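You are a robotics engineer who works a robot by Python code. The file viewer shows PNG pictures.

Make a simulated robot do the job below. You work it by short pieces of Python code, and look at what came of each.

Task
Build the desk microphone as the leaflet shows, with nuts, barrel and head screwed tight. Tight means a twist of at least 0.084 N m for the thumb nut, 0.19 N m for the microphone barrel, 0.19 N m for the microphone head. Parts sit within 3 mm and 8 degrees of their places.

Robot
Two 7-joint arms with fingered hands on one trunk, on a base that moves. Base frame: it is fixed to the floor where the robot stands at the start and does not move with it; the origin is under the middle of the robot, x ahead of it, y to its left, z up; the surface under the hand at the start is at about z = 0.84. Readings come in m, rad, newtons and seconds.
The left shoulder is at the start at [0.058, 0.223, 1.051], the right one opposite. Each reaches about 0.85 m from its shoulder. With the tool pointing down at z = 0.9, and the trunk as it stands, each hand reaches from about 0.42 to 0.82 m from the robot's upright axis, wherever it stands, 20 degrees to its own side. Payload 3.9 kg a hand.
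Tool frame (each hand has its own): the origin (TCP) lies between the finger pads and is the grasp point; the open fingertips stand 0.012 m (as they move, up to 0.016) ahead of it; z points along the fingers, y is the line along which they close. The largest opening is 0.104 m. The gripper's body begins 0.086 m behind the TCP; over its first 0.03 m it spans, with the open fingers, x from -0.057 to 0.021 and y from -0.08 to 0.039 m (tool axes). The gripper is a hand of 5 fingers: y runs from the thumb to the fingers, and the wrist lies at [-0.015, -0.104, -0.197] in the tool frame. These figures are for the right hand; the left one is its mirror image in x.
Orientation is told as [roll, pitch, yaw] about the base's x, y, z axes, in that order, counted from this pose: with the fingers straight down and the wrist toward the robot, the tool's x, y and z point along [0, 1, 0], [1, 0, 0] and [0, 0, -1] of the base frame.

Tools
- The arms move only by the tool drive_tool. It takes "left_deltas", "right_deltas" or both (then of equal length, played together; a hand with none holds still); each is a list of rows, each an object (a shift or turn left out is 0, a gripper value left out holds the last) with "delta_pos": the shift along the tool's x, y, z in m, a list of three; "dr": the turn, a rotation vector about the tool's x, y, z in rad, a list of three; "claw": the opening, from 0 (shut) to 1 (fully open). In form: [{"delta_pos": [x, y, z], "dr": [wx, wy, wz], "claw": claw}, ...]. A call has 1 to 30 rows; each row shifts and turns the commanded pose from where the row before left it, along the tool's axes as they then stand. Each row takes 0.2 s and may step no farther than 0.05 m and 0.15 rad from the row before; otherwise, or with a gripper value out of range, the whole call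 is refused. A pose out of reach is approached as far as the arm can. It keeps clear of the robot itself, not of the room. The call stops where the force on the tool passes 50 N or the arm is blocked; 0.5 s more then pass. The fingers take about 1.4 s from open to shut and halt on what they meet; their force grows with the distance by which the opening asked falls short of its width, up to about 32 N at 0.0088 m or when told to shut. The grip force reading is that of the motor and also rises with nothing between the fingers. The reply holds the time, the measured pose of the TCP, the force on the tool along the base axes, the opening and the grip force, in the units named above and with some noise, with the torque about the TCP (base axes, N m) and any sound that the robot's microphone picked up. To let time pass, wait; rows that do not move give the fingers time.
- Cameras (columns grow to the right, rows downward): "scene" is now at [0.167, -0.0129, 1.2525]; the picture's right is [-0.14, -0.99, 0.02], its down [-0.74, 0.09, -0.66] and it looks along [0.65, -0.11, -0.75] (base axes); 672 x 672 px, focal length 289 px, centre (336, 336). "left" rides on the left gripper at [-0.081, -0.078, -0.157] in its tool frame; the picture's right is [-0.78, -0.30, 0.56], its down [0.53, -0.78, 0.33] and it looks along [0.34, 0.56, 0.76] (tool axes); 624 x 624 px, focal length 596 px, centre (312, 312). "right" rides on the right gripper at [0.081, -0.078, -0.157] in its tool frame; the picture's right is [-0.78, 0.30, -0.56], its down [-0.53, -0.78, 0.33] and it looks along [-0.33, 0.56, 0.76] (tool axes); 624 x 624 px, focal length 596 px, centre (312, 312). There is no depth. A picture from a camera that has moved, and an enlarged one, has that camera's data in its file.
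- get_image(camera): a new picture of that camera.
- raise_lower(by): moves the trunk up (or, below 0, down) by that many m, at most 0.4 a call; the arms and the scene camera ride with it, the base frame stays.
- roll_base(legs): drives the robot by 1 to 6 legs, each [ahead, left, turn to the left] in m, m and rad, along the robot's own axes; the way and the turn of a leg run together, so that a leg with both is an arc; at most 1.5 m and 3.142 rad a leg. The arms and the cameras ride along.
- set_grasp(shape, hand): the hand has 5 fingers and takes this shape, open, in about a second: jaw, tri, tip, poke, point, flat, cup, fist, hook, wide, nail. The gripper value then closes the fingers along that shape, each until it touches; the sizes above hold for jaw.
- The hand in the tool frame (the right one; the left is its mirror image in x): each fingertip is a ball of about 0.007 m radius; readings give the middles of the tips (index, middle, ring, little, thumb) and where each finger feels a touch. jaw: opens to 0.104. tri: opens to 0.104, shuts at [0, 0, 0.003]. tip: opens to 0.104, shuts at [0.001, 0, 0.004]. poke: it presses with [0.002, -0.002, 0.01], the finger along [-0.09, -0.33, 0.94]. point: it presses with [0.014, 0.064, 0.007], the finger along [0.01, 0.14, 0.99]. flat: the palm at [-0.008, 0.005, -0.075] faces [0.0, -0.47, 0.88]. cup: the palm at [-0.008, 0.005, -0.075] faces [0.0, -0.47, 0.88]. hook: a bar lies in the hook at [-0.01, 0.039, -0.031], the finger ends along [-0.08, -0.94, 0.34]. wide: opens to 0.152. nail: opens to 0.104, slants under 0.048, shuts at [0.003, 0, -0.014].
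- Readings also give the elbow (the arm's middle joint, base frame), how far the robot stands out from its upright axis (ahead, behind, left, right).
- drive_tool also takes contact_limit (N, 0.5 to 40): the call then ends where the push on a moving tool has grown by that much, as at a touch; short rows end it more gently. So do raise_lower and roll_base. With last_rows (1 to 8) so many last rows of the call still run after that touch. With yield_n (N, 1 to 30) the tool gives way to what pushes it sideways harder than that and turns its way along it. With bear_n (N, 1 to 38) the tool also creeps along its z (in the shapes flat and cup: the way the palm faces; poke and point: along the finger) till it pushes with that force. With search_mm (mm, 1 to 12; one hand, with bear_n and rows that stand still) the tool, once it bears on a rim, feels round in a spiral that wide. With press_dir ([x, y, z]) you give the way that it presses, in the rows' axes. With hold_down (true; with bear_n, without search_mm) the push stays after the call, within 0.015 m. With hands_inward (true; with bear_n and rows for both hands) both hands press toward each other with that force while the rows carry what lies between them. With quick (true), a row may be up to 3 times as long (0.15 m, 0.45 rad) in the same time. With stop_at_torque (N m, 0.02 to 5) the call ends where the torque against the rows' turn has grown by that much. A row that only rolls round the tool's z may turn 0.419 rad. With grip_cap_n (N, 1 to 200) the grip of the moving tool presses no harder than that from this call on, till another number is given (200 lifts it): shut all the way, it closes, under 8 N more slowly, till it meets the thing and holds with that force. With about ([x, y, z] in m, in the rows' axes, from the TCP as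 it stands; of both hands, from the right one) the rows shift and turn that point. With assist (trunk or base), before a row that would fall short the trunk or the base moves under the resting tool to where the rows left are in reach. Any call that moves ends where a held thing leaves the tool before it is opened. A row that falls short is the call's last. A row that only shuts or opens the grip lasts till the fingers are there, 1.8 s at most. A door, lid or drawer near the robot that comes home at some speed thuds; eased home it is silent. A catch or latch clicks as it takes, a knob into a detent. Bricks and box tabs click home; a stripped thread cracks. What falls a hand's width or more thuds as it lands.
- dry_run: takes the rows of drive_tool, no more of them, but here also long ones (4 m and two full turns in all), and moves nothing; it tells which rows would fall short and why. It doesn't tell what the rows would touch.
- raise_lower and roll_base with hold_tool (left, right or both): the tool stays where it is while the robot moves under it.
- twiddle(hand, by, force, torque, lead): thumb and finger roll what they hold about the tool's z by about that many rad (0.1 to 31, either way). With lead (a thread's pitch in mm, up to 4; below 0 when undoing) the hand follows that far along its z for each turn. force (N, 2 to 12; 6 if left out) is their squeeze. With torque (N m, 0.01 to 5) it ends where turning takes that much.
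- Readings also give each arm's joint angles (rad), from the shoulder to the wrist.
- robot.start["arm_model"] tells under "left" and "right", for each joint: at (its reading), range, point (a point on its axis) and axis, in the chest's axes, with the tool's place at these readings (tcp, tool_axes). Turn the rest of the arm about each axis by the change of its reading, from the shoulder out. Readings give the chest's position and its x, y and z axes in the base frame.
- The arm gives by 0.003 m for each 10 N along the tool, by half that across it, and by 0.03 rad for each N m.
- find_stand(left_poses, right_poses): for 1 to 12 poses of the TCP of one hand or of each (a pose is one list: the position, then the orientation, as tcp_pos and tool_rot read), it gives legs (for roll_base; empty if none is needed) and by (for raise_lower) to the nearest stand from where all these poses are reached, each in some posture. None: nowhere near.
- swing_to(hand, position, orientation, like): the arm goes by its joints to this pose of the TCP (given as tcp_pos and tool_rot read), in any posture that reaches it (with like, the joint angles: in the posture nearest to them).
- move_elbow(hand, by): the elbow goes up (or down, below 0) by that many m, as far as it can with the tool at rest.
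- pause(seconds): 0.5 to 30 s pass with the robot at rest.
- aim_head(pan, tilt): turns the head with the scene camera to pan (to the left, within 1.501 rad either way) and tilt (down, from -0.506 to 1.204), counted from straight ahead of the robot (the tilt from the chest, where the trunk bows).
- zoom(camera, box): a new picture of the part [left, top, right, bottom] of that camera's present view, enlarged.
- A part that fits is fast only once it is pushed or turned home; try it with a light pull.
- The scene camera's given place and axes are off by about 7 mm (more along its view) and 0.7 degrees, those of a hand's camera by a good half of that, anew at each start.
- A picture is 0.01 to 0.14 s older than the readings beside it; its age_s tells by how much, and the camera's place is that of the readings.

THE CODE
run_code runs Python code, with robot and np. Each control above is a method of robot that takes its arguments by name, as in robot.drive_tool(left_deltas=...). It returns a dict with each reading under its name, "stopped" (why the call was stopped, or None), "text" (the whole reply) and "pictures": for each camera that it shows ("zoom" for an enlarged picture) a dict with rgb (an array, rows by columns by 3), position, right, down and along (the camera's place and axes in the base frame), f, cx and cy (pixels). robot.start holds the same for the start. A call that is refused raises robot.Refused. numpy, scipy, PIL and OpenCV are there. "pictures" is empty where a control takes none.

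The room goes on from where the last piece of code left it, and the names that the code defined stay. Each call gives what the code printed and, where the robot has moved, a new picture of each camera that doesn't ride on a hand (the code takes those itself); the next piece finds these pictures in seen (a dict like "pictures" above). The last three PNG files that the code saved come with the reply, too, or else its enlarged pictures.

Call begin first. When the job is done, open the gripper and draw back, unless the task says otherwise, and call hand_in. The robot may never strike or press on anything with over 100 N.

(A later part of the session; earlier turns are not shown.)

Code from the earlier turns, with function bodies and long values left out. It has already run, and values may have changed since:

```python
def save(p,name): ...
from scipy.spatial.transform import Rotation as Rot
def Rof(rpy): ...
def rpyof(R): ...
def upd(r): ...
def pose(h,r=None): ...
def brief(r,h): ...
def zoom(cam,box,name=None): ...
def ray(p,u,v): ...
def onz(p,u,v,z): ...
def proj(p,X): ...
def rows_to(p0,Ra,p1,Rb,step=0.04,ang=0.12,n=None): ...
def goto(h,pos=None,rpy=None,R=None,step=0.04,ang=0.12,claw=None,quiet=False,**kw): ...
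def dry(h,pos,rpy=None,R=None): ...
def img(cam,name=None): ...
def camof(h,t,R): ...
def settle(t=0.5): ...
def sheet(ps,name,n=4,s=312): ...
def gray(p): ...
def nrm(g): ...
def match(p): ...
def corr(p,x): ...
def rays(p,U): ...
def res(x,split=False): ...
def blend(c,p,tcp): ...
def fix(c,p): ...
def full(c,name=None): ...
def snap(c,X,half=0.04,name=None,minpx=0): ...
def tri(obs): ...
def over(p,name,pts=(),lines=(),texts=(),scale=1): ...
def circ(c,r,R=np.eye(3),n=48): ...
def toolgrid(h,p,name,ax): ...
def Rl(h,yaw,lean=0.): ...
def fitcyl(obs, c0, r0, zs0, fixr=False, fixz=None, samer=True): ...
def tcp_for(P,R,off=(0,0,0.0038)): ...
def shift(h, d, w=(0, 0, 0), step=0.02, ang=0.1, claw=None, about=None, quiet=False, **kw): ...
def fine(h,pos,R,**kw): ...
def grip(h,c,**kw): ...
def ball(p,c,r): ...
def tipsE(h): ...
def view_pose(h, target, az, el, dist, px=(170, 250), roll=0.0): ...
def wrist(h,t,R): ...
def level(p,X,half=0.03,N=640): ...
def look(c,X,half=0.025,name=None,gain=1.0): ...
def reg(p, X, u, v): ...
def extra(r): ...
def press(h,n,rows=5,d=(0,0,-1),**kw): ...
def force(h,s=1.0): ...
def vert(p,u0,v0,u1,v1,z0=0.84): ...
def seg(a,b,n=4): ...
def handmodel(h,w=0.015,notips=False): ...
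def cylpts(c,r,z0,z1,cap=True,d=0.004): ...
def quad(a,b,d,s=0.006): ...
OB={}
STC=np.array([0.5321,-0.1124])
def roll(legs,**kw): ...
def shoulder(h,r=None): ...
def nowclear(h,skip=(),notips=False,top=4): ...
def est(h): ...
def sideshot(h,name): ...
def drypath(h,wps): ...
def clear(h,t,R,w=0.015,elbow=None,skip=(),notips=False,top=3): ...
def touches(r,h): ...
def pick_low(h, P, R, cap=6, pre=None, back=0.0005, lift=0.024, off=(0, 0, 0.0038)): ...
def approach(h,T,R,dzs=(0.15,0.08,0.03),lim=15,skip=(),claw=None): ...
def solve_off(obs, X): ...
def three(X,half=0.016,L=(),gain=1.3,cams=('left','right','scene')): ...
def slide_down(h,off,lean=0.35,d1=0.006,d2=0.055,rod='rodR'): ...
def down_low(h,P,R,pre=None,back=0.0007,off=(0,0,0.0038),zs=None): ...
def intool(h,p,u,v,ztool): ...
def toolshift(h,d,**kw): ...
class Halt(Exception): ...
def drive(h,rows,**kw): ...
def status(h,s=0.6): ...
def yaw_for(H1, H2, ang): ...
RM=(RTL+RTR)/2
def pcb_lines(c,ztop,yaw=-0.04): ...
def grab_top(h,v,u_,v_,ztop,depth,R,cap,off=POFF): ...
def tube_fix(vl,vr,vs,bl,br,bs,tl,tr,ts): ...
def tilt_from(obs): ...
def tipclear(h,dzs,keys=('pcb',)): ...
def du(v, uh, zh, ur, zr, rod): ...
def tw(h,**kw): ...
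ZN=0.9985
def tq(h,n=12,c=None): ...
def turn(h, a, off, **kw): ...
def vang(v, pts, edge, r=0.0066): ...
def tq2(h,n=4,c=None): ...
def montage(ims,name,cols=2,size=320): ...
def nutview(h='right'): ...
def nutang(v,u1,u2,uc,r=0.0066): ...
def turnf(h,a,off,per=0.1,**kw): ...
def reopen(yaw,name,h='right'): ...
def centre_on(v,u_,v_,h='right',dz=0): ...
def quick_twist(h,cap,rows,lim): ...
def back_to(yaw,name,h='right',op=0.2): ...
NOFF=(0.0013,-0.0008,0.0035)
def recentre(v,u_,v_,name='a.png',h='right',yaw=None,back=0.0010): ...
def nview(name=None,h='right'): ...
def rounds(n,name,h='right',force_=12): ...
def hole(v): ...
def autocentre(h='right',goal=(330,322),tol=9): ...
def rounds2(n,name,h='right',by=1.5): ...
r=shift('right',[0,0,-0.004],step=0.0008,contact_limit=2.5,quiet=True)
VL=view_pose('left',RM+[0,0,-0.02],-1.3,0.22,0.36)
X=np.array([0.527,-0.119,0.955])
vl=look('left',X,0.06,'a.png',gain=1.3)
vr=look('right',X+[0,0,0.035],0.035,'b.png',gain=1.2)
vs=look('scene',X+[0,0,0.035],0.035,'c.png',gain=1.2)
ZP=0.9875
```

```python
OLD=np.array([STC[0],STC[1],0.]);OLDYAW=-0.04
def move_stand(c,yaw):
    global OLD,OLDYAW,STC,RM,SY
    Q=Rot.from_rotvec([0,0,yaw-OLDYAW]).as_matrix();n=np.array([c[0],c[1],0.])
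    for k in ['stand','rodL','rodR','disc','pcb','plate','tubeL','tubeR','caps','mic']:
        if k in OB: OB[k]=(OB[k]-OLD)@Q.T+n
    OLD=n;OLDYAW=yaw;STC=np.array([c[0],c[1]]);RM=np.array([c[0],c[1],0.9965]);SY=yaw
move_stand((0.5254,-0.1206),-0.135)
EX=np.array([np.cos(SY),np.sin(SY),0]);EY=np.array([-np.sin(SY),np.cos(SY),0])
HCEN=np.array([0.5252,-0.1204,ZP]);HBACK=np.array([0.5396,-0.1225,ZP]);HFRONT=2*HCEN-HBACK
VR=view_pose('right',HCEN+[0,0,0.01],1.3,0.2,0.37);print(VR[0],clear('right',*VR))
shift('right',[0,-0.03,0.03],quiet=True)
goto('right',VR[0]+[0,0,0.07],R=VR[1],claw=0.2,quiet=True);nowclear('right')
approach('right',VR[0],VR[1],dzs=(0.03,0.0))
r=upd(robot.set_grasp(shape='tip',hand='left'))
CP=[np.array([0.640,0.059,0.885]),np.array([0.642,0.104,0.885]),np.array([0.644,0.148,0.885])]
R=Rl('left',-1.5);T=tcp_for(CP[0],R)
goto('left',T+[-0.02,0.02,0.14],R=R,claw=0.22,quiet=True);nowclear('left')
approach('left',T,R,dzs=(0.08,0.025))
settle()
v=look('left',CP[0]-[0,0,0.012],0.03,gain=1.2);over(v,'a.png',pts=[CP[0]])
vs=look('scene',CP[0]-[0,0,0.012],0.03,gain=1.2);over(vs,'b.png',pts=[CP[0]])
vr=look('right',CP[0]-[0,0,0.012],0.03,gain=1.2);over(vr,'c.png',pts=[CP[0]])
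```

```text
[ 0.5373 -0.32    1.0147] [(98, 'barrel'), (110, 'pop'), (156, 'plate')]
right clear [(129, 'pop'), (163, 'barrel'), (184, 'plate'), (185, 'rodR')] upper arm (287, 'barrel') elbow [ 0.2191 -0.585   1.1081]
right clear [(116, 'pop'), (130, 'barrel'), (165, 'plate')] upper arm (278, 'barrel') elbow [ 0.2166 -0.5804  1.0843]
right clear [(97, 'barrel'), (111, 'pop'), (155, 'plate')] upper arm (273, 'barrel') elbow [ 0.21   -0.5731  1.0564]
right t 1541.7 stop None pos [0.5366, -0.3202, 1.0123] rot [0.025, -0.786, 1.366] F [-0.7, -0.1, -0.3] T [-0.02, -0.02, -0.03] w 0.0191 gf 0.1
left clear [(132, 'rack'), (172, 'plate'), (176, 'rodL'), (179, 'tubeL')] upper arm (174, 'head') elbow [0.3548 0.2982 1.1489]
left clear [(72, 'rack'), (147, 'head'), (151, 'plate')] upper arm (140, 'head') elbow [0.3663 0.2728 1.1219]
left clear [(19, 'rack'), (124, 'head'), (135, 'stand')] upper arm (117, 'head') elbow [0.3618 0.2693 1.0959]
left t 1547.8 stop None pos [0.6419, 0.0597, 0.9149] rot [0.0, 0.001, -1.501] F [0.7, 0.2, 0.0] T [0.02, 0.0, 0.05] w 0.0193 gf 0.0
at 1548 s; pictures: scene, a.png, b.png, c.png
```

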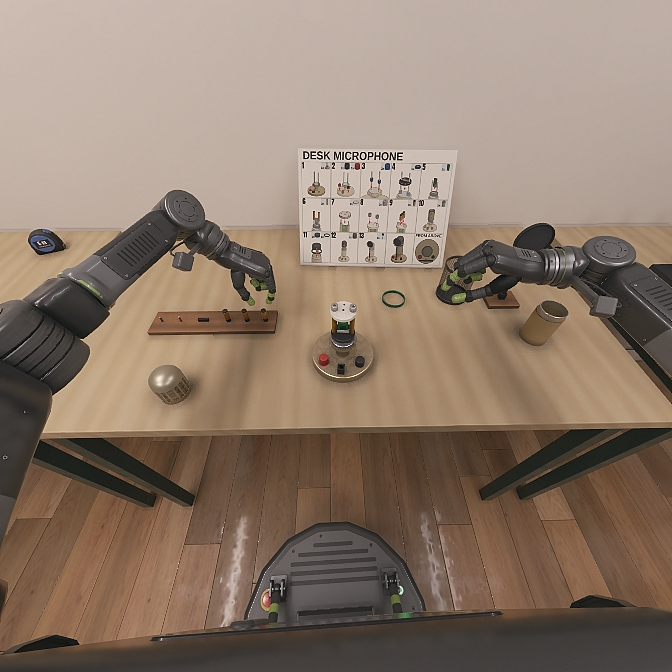

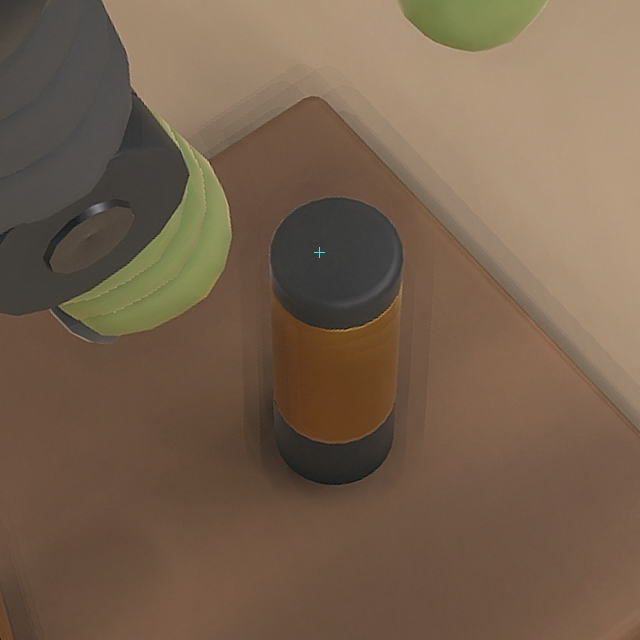

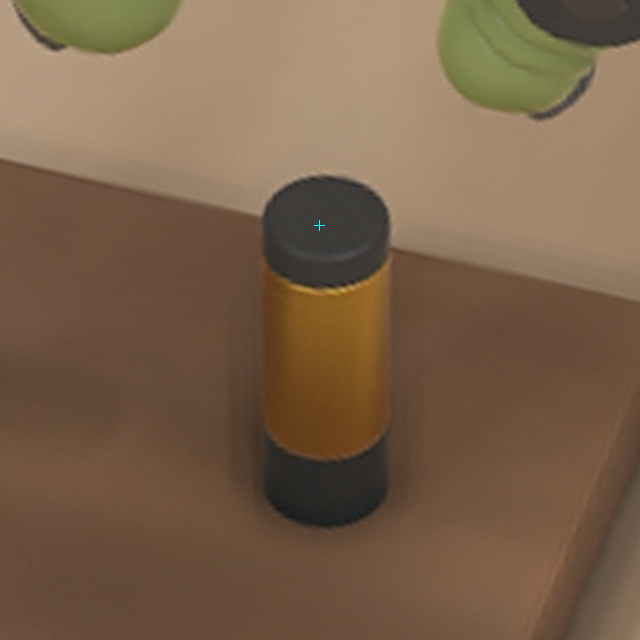

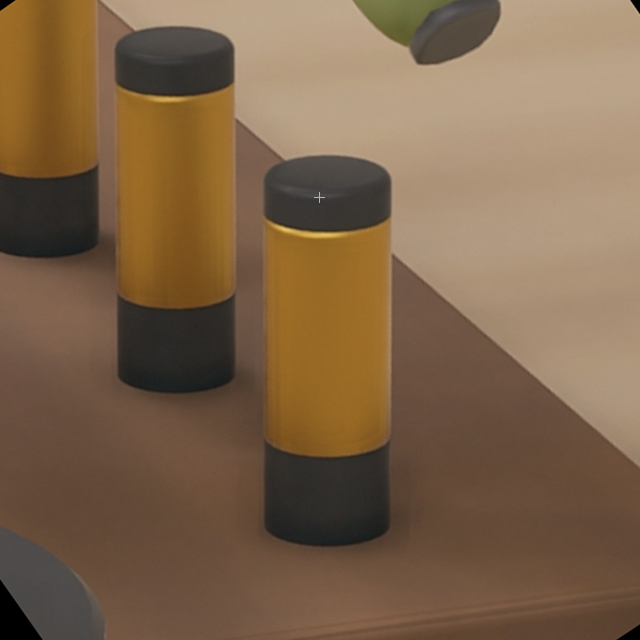

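```python
print(tri([(v,337,250),(vr,328,178),(vs,326,218)]))
ZC=tri([(vr,328,178),(vs,326,218)])[0][2];print(ZC)
shift('left',[0,0,0.02],quiet=True)
r=upd(robot.set_grasp(shape='tri',hand='left'));drive('left',[{'claw':0.22}])
RC=Rl('left',-1.32);COFF=(-0.0005,0.0005,0.0035)
P=onz(v,337,250,ZC)
goto('left',tcp_for([P[0],P[1],ZC+0.018],RC,COFF),R=RC,step=0.01,quiet=True);settle()
v=look('left',P,0.02,gain=1.3);over(v,'a.png',pts=[P])
```

```text
(array([0.6394, 0.0581, 0.8868]), array([0.95, 1.05, 0.15]))
0.8867337529111327
at 1553 s; pictures: scene, a.png
```

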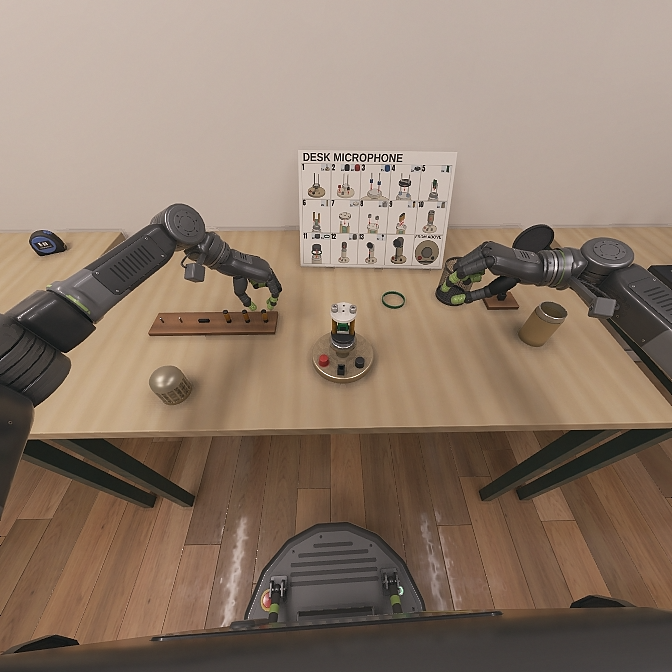

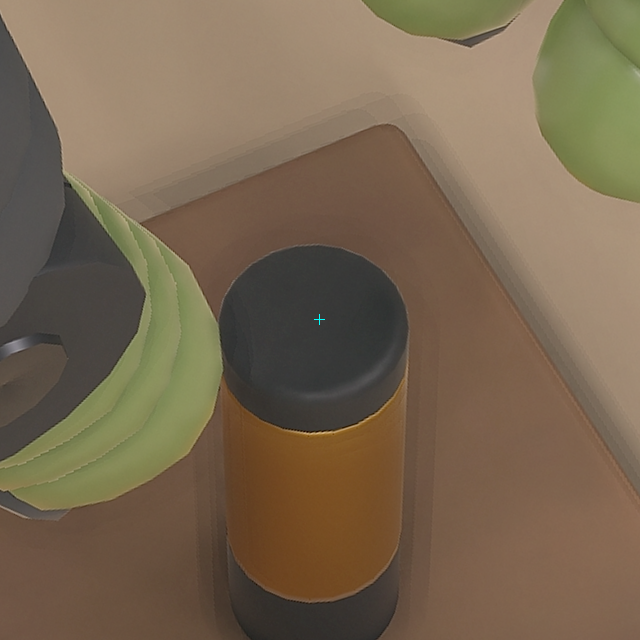

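```python
v2,c=grab_top('left',v,314,318,ZC,0.005,RC,3.5,off=COFF)
over(v2,'a.png',pts=[c]);vr=look('right',c,0.02,'b.png',gain=1.2)
```

```text
left t 1555.0 stop None pos [0.6402, 0.0592, 0.8834] rot [0.003, -0.001, -1.311] F [0.1, 0.6, -0.2] T [0.01, -0.02, 0.0] w 0.0234 gf 0.0
at 1555 s; pictures: scene, a.png, b.png
```

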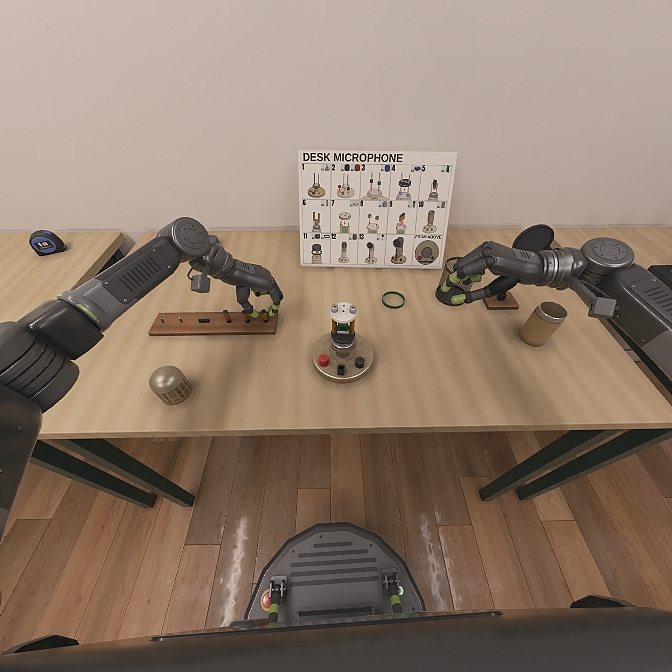

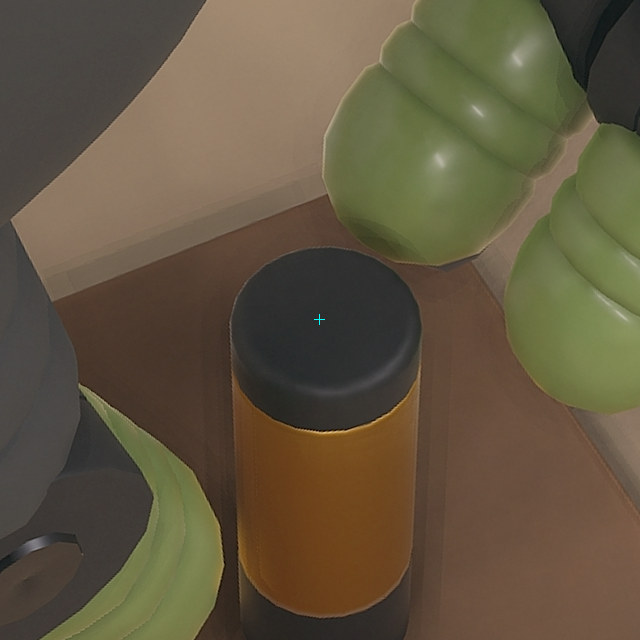

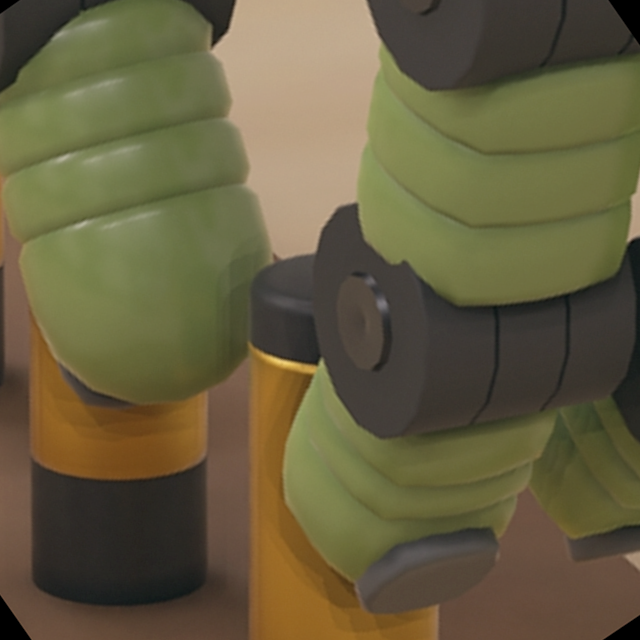

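```python
grip('left',0.0,grip_cap_n=3.5);status('left')
r=shift('left',[0,0,0.022],step=0.003,contact_limit=3);status('left')
t,Ra=est('left');c=t+Ra@np.array(COFF)-[0,0,0.012]
vl,vr,vs=three(c,0.028,gain=1.2)
```

```text
left t 1556.8 stop None pos [0.6402, 0.059, 0.8837] rot [0.003, -0.001, -1.313] F [0.0, 0.1, 0.0] T [0.02, -0.02, 0.01] w 0.005 gf 3.4
['left_fingertips: [[-0.0092, 0.0063, 0.0043], [0.009, 0.0081, 0.0046], [0.0249, -0.0062, -0.0548], [0.0352, -0.0081, -0.0618], [0.0004, -0.013, 0.0028]]', 'left_touch: [[-0.0034, 0.0017, 0.0041], [0.0037, 0.0034, 0.004], -, -, [-0.0002, -0.0063, 0.0022]]']
['left_touch: [[-0.0042, 0.0041, 0.0038], [0.0043, 0.0043, 0.0043], -, -, [-0.0007, -0.0062, 0.003]]']
  tips [-0.0089, 0.007, 0.0037] [0.0076, 0.0071, 0.0033] [-0.0001, -0.0132, 0.0032] w 0.0047 gf 3.1 F [0.33, 0.07, 0.46] z 0.8835
left t 1559.4 stop None pos [0.6402, 0.0589, 0.9067] rot [0.004, -0.001, -1.311] F [-0.4, 0.5, 0.6] T [0.01, 0.0, 0.02] w 0.004 gf 3.4
['left_touch: [[-0.0046, 0.0033, 0.0045], [0.0054, 0.0043, 0.0041], -, -, [-0.001, -0.0062, 0.0026]]']
  tips [-0.0093, 0.0076, 0.0037] [0.0088, 0.0068, 0.0045] [-0.0016, -0.0117, 0.0032] w 0.0053 gf 3.1 F [-0.06, -0.24, 0.08] z 0.9065
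at 1560 s; pictures: scene, a.png, b.png, c.png
```

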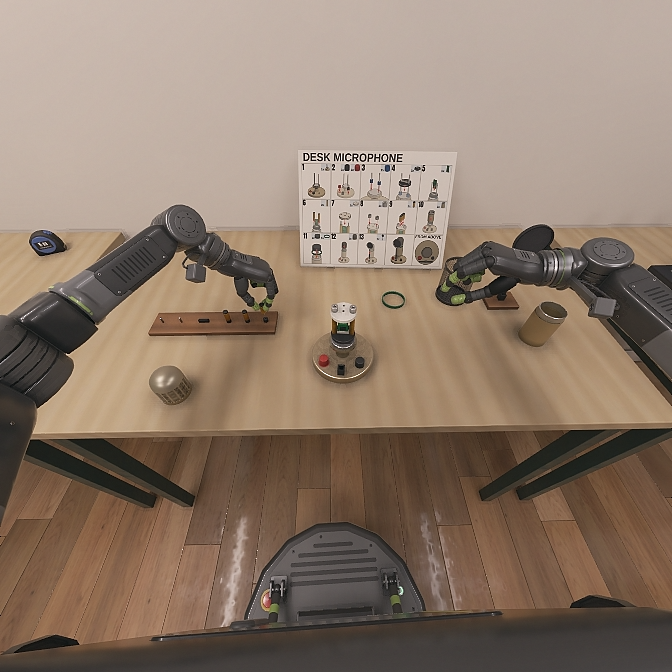

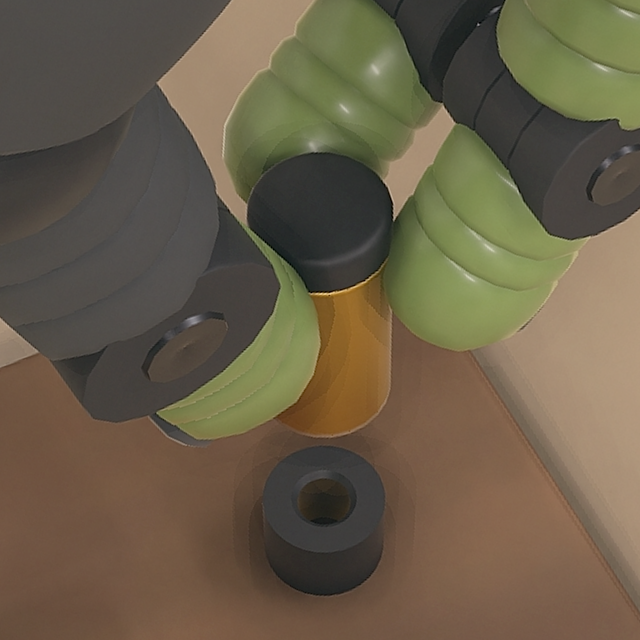

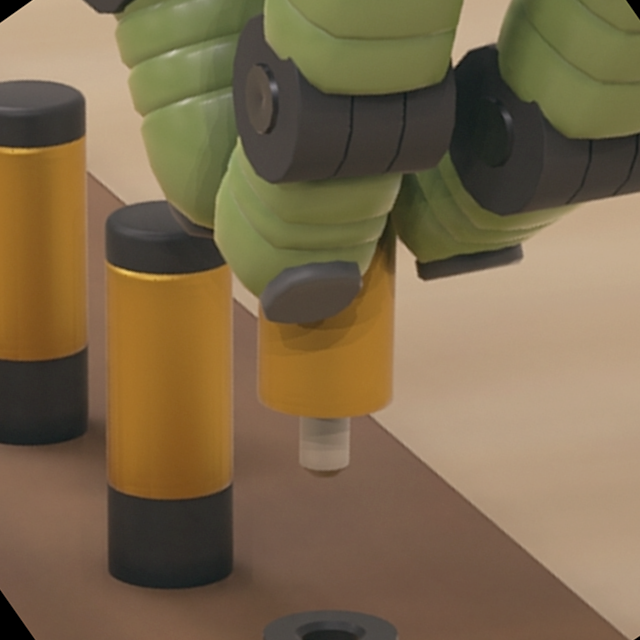

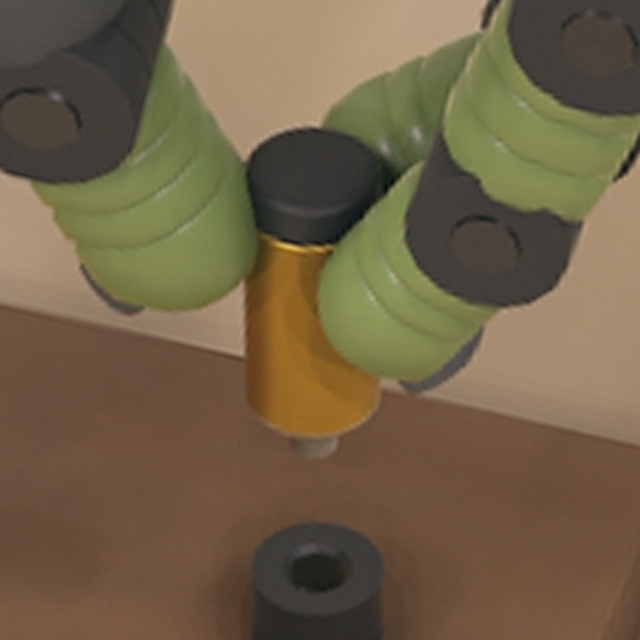

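```python
PIN,e=tri([(vr,324.5,470),(vs,314,449)]);t,Ra=est('left');PT_=Ra.T@(PIN-t);print(PIN,e,PT_)
shift('left',[0,0,0.16],step=0.025,quiet=True)
Tt=tcp_for(HFRONT+[0,0,0.014],RC,PT_);print(Tt)
drypath('left',[(Tt+[0,0,0.03],RC),(Tt-[0,0,0.022],RC)])
goto('left',Tt+[0,0,0.03],R=RC,step=0.025,quiet=True);nowclear('left')
goto('left',Tt,R=RC,step=0.008);status('left')
vl,vr,vs=three(HCEN+[-0.005,0,0.012],0.03)
```

```text
[0.6398 0.0585 0.8765] [0.77 0.77] [-0.0003 -0.      0.03  ]
[ 0.5111 -0.1182  1.0315]
every row is in reach
left clear [(54, 'rodR'), (56, 'rodL'), (62, 'plate'), (70, 'tubeR')] upper arm (182, 'head') elbow [0.3757 0.2515 1.1707]
left t 1566.1 stop None pos [0.5113, -0.1183, 1.0313] rot [0.001, -0.002, -1.323] F [0.6, 1.0, 0.3] T [0.01, -0.01, -0.01] w 0.0029 gf 3.4
['left_touch: [[-0.0042, 0.0042, 0.0038], [0.005, 0.0032, 0.0043], -, -, [-0.0001, -0.0058, 0.0033]]']
  tips [-0.0081, 0.0077, 0.0039] [0.0088, 0.0068, 0.0045] [0.0006, -0.0117, 0.003] w 0.0029 gf 3.6 F [0.03, 0.18, -0.03] z 1.0315
at 1567 s; pictures: scene, a.png, b.png, c.png
```

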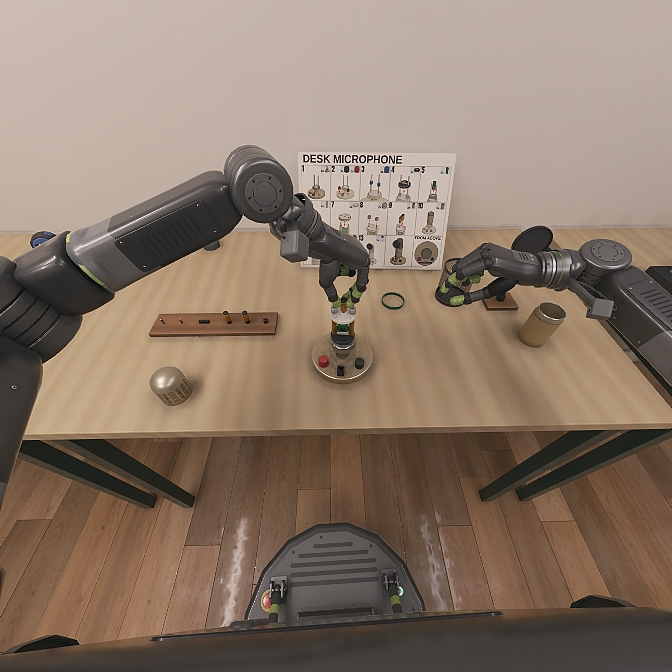

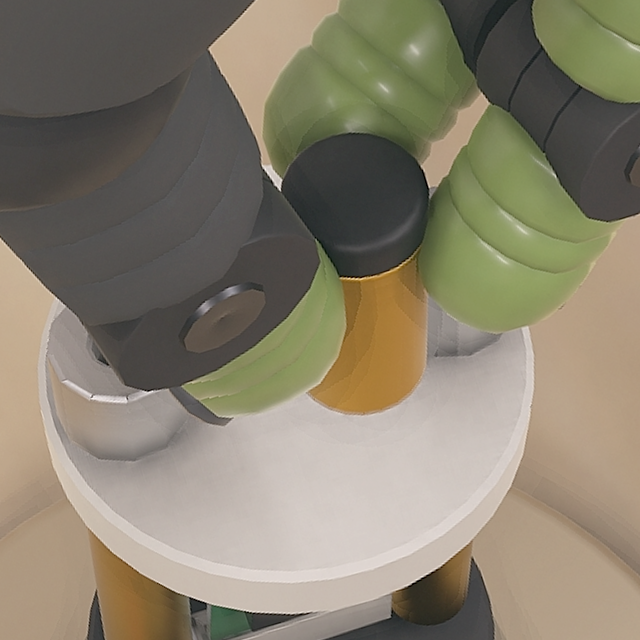

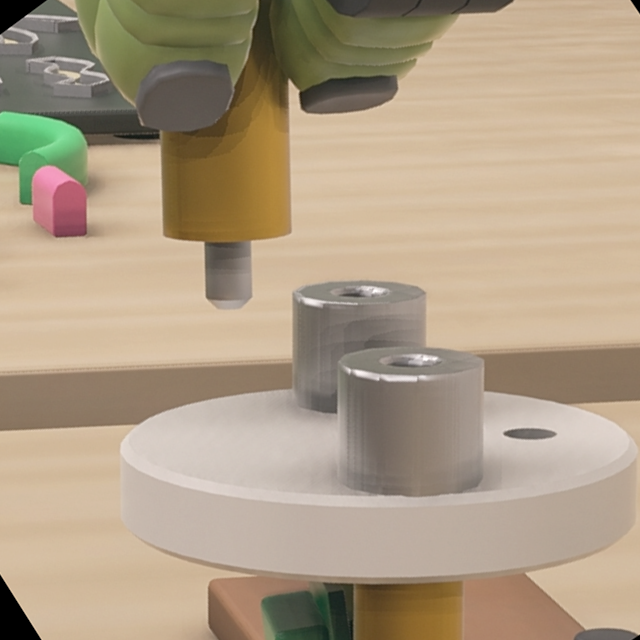

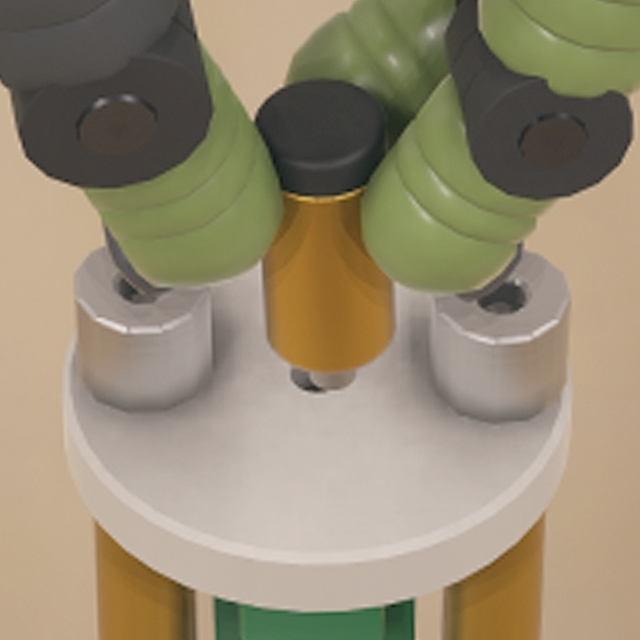

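```python
def pu(v,X): return float(np.ravel(proj(v,np.array([X])))[0])
def rel(v,upin,zpin,target,uref,ref):
    return upin-(uref+pu(v,[target[0],target[1],zpin])-pu(v,ref))
off=solve_off([(vr,rel(vr,229,1.002,HFRONT,530,HBACK)),(vs,rel(vs,334,1.002,HFRONT,317.5,HCEN))],HFRONT)
print(rel(vr,229,1.002,HFRONT,379,HCEN))
tl=tilt_from([(vr,-0.01),(vs,-0.04)]);w=np.cross([tl[0],tl[1],1],[0,0,1])
B=HFRONT+[off[0],off[1],0.014]
shift('left',[-off[0],-off[1],-0.0105],w,about=B,step=0.004,ang=0.03)
vl,vr,vs=three(HCEN+[-0.002,0,0.008],0.03)
```

```text
offset mm [-0.18 -2.33] resid [-0.  0.]
3.8752303600960545
tilt [0.0005 0.0401] [0. 0.]
left t 1568.1 stop None pos [0.5112, -0.119, 1.0204] rot [0.007, 0.034, -1.322] F [1.0, -0.5, -1.4] T [-0.02, 0.0, -0.02] w 0.0029 gf 3.6
at 1569 s; pictures: scene, a.png, b.png, c.png
```

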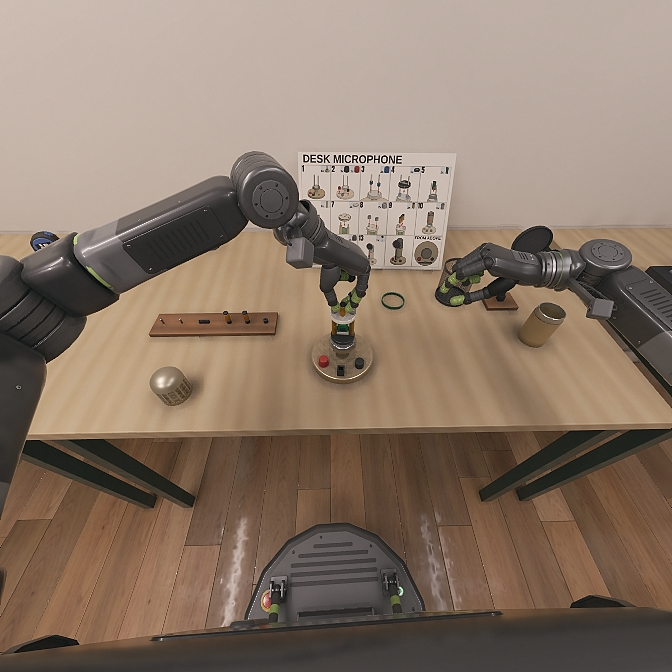

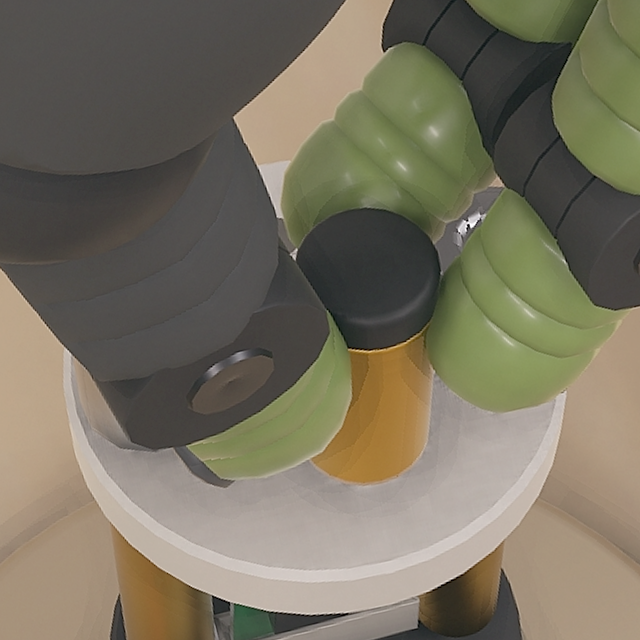

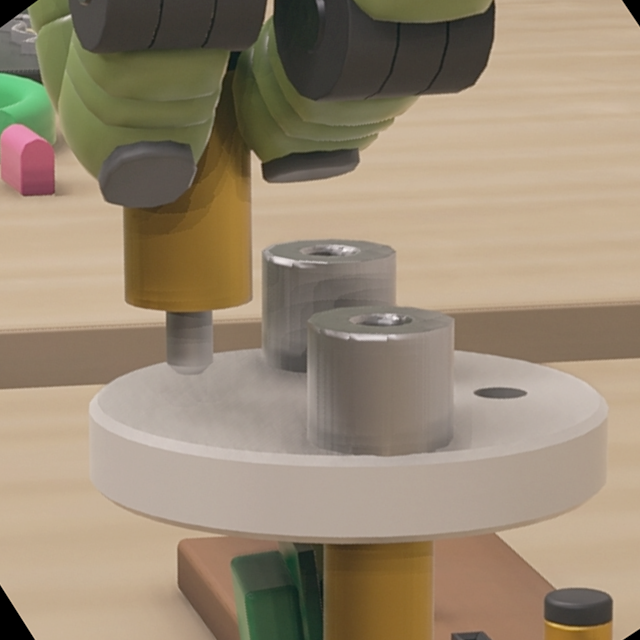

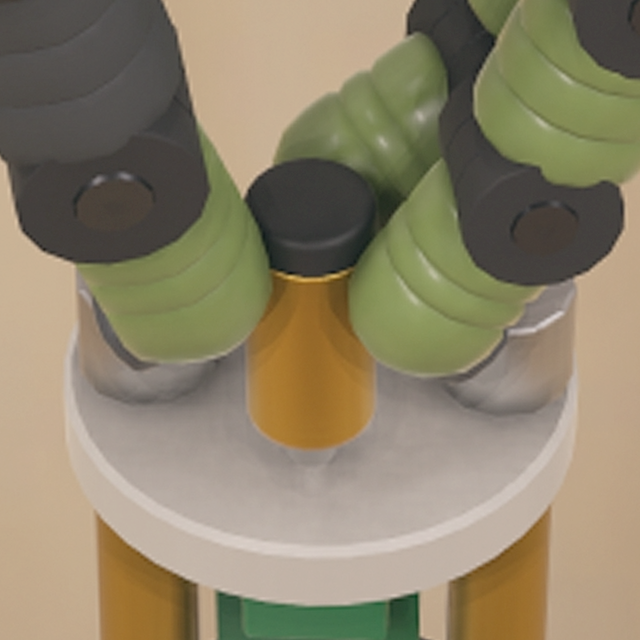

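```python
off=solve_off([(vr,(rel(vr,190,0.991,HFRONT,501,HBACK)+rel(vr,190,0.991,HFRONT,348.5,HCEN))/2),(vs,rel(vs,311.5,0.993,HFRONT,322,HCEN))],HFRONT)
shift('left',[-off[0]*0.8,-off[1]*0.8,-0.001],quiet=True)
r=shift('left',[0,0,-0.006],step=0.0006,contact_limit=2.5);force('left',0.6);status('left')
vl,vr,vs=three(HCEN+[-0.002,0,0.008],0.03)
```

```text
offset mm [-0.39  0.23] resid [-0.  0.]
left t 1571.3 stop None pos [0.5118, -0.1172, 1.0144] rot [0.009, 0.032, -1.322] F [1.2, -0.6, 0.7] T [-0.01, -0.05, -0.01] w 0.0046 gf 3.6
F [1.38, -0.98, 0.8] pos [0.5117, -0.117, 1.0143]
['left_touch: [[-0.0037, 0.0036, 0.0043], [0.004, 0.0039, 0.0058], -, -, [0.0006, -0.0063, 0.0026]]']
  tips [-0.0096, 0.0062, 0.0041] [0.0085, 0.0074, 0.0039] [0.0006, -0.0117, 0.003] w 0.0046 gf 3.9 F [0.71, -0.7, 0.51] z 1.0142
at 1573 s; pictures: scene, a.png, b.png, c.png
```

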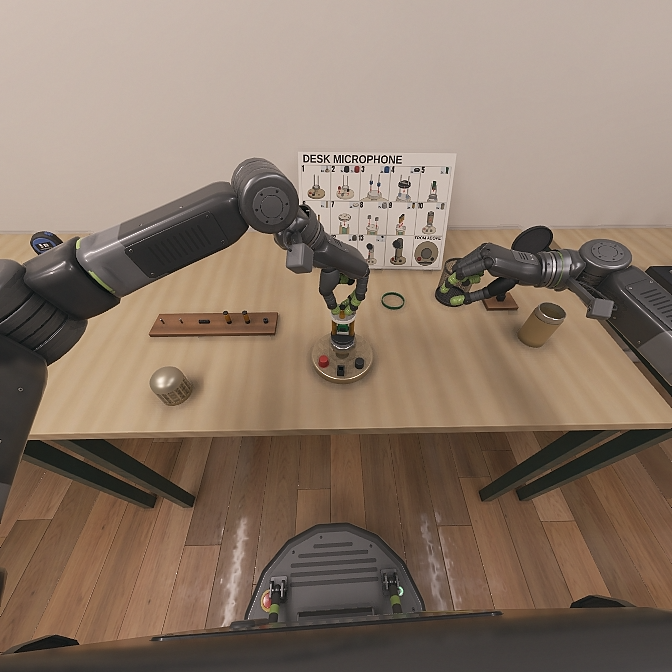

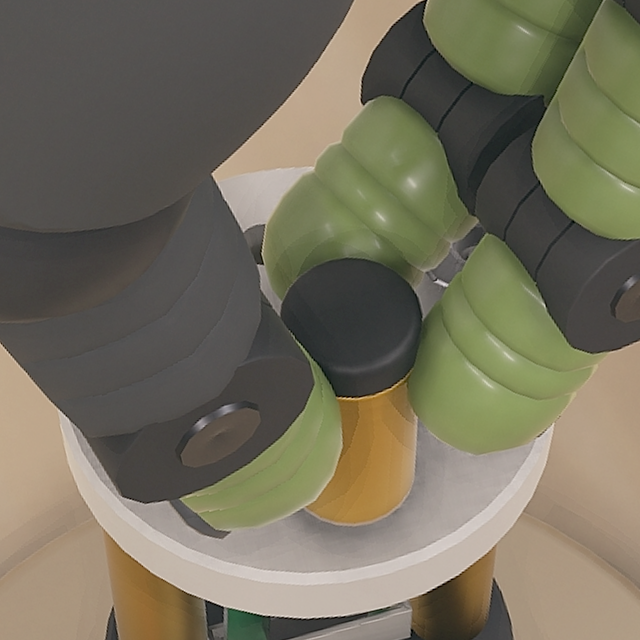

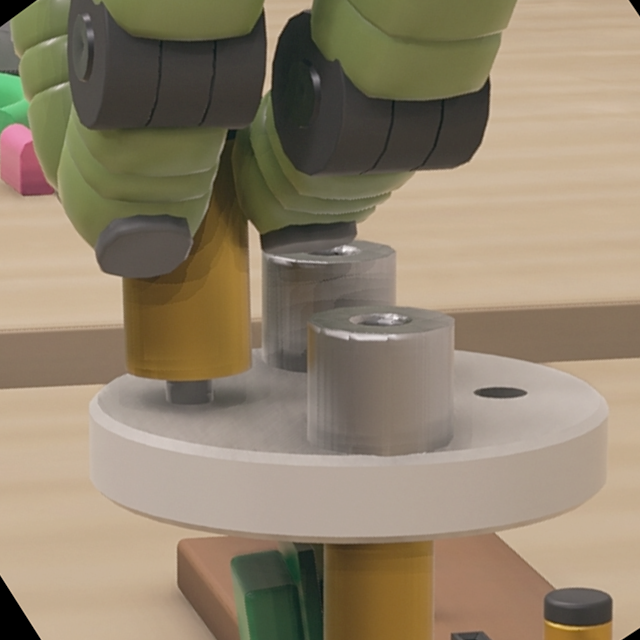

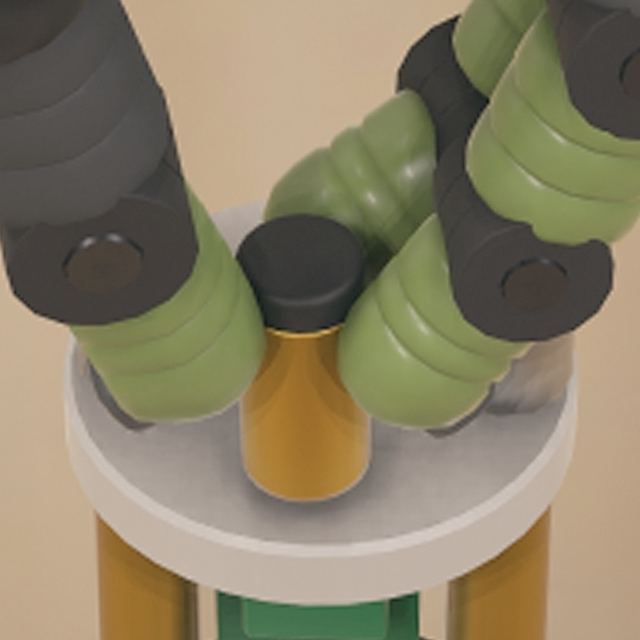

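```python
shift('left',[0.0005,-0.0008,-0.0005],quiet=True)
r=shift('left',[0,0,-0.0025],step=0.0005,contact_limit=2.5);force('left',0.6);status('left')
vr=look('right',HCEN+[-0.002,0,0.008],0.03,'a.png',gain=1.3)
```

```text
left t 1574.6 stop None pos [0.5117, -0.1178, 1.0113] rot [0.009, 0.032, -1.322] F [0.3, -0.4, 0.3] T [0.03, -0.01, 0.0] w 0.0034 gf 3.2
F [0.28, -0.16, 0.42] pos [0.5116, -0.1178, 1.0113]
['left_touch: [[-0.0038, 0.0043, 0.0037], [0.0047, 0.0046, 0.0037], -, -, [-0.001, -0.006, 0.0029]]']
  tips [-0.0096, 0.0062, 0.0041] [0.0091, 0.0065, 0.0038] [-0.0007, -0.0119, 0.0033] w 0.0034 gf 3.4 F [-0.01, -0.5, -0.1] z 1.0113
at 1576 s; pictures: scene, a.png
```

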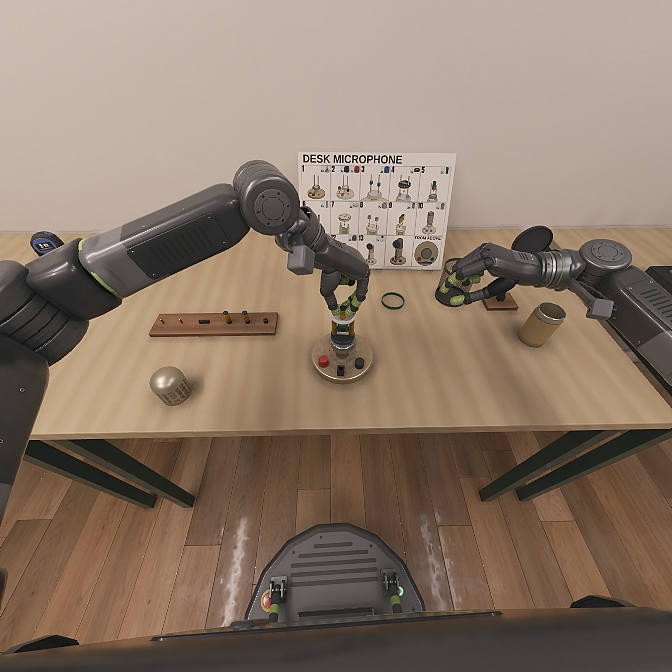

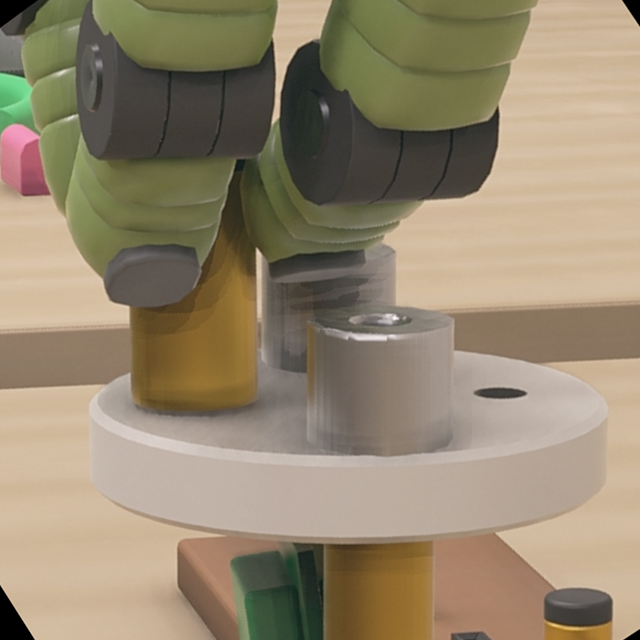

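```python
r=shift('left',[0,0,-0.0012],step=0.0004,contact_limit=2.5);force('left',0.5)
shift('left',[0,0,0.0006],quiet=True)
r=drive('left',[{'claw':0.08},{'claw':0.12},{'claw':0.16}]);extra(r);status('left',0.5)
shift('left',[0,0,0.04],step=0.008,quiet=True)
vl,vr,vs=three(HCEN+[-0.002,0,0.008],0.03)
```

```text
left t 1576.7 stop None pos [0.512, -0.1185, 1.0117] rot [0.009, 0.032, -1.322] F [0.4, 0.2, 1.3] T [0.03, 0.03, -0.01] w 0.0034 gf 2.5
F [-0.19, 0.29, 2.11] pos [0.5121, -0.1184, 1.0116]
  >> ['heard: snap']
[]
  tips [-0.0087, 0.0148, 0.0045] [0.0088, 0.0147, 0.0035] [0.0001, -0.016, 0.0025] w 0.0162 gf 0.0 F [-0.13, 0.0, 0.23] z 1.0116
at 1582 s; pictures: scene, a.png, b.png, c.png
```

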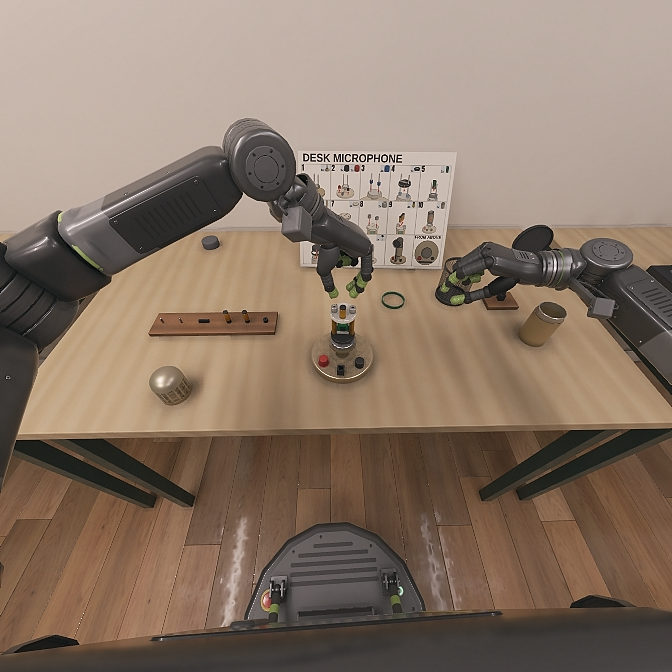

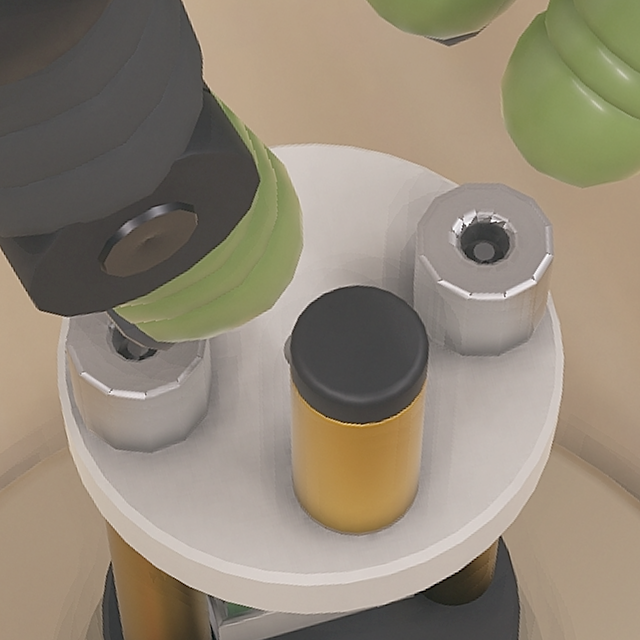

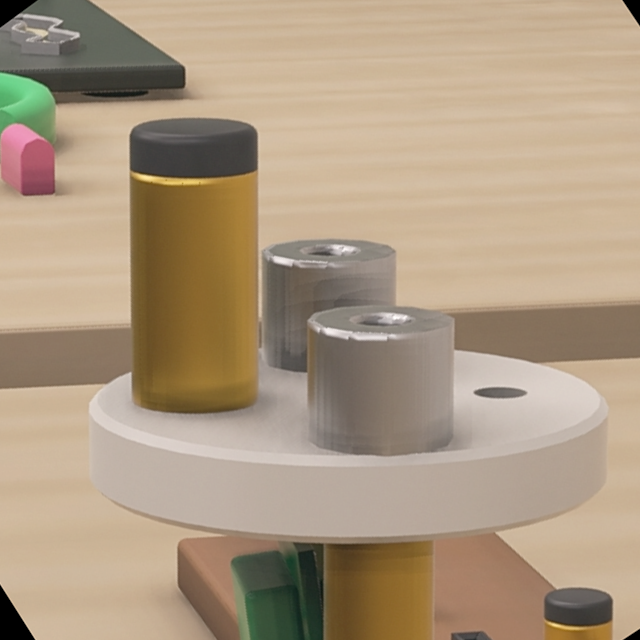

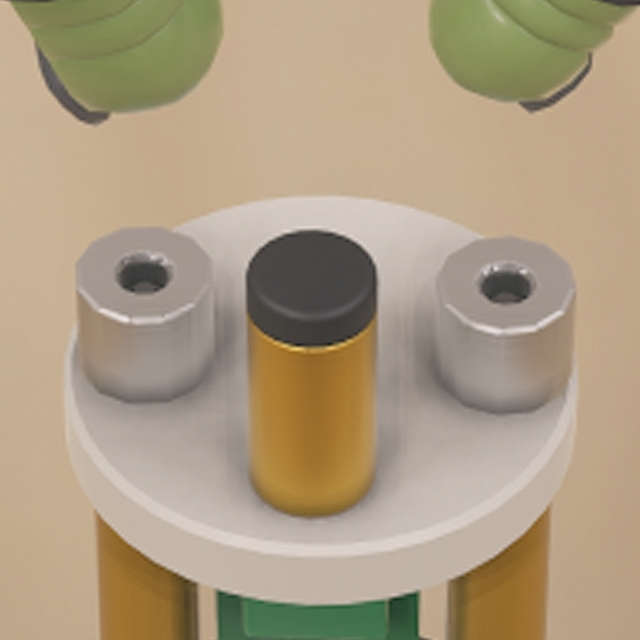

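```python
import linecache
ks=[k for k in linecache.cache if not k.startswith('/')]
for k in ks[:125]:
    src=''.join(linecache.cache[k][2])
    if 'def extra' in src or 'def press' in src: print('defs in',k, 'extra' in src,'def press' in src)
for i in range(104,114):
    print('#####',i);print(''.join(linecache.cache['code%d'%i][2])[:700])
for box,n in zip([[414,160,456,202],[298,195,336,233],[330,160,368,198]],'abc'):
    z=robot.zoom(camera='scene',box=box)['pictures']['zoom'];save(z,n+'.png')
```

```text
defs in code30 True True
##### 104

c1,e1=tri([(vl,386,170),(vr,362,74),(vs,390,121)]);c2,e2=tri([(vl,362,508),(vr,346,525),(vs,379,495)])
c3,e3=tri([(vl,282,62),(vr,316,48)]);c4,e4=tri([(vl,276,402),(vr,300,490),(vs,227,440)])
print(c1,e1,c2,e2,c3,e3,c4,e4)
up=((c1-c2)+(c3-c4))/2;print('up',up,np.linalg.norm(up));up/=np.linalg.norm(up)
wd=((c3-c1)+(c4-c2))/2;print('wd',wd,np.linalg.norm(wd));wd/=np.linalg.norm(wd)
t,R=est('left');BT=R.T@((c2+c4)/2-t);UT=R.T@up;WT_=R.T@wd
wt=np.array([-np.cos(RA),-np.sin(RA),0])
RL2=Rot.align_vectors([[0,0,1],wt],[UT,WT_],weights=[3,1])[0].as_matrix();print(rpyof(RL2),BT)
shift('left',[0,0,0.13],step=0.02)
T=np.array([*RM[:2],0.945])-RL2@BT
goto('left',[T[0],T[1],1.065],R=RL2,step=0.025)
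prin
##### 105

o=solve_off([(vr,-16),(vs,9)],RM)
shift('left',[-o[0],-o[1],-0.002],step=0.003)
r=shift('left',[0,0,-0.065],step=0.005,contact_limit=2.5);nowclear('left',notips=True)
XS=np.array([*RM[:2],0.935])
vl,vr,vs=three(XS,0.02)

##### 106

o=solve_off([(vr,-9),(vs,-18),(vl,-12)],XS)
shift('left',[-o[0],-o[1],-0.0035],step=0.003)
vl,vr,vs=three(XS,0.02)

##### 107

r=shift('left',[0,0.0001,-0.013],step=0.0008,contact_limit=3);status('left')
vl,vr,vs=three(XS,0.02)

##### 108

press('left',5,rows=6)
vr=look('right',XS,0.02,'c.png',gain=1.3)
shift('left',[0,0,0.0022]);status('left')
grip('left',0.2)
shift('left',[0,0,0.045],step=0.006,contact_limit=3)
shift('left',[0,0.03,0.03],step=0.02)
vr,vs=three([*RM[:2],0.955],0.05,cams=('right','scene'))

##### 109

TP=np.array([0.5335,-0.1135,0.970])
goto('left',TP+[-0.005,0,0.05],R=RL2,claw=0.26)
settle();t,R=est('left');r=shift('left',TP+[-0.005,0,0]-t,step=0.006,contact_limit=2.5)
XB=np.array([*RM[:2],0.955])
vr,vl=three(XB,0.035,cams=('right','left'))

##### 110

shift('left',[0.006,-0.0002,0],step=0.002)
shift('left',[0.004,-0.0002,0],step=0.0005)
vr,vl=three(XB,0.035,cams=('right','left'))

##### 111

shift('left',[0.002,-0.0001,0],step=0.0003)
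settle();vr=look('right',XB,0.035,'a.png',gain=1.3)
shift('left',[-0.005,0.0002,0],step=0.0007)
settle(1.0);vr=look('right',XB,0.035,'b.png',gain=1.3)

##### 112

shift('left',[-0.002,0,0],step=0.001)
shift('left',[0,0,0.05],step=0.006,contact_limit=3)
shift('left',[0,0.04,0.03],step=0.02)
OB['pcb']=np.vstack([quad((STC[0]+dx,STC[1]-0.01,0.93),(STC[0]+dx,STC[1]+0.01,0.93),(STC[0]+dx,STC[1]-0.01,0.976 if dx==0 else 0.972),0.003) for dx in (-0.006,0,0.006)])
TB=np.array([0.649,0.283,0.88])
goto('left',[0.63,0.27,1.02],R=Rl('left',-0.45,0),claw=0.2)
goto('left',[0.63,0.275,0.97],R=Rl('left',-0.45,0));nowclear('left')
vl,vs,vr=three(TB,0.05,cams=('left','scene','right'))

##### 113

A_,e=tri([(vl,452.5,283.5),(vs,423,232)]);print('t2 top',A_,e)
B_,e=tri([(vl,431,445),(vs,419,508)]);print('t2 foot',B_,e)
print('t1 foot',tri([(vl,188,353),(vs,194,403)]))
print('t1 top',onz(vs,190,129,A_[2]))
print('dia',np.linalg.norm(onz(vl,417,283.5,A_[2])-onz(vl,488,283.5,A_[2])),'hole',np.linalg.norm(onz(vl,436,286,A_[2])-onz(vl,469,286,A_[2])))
at 1582 s; pictures: a.png, b.png, c.png
```

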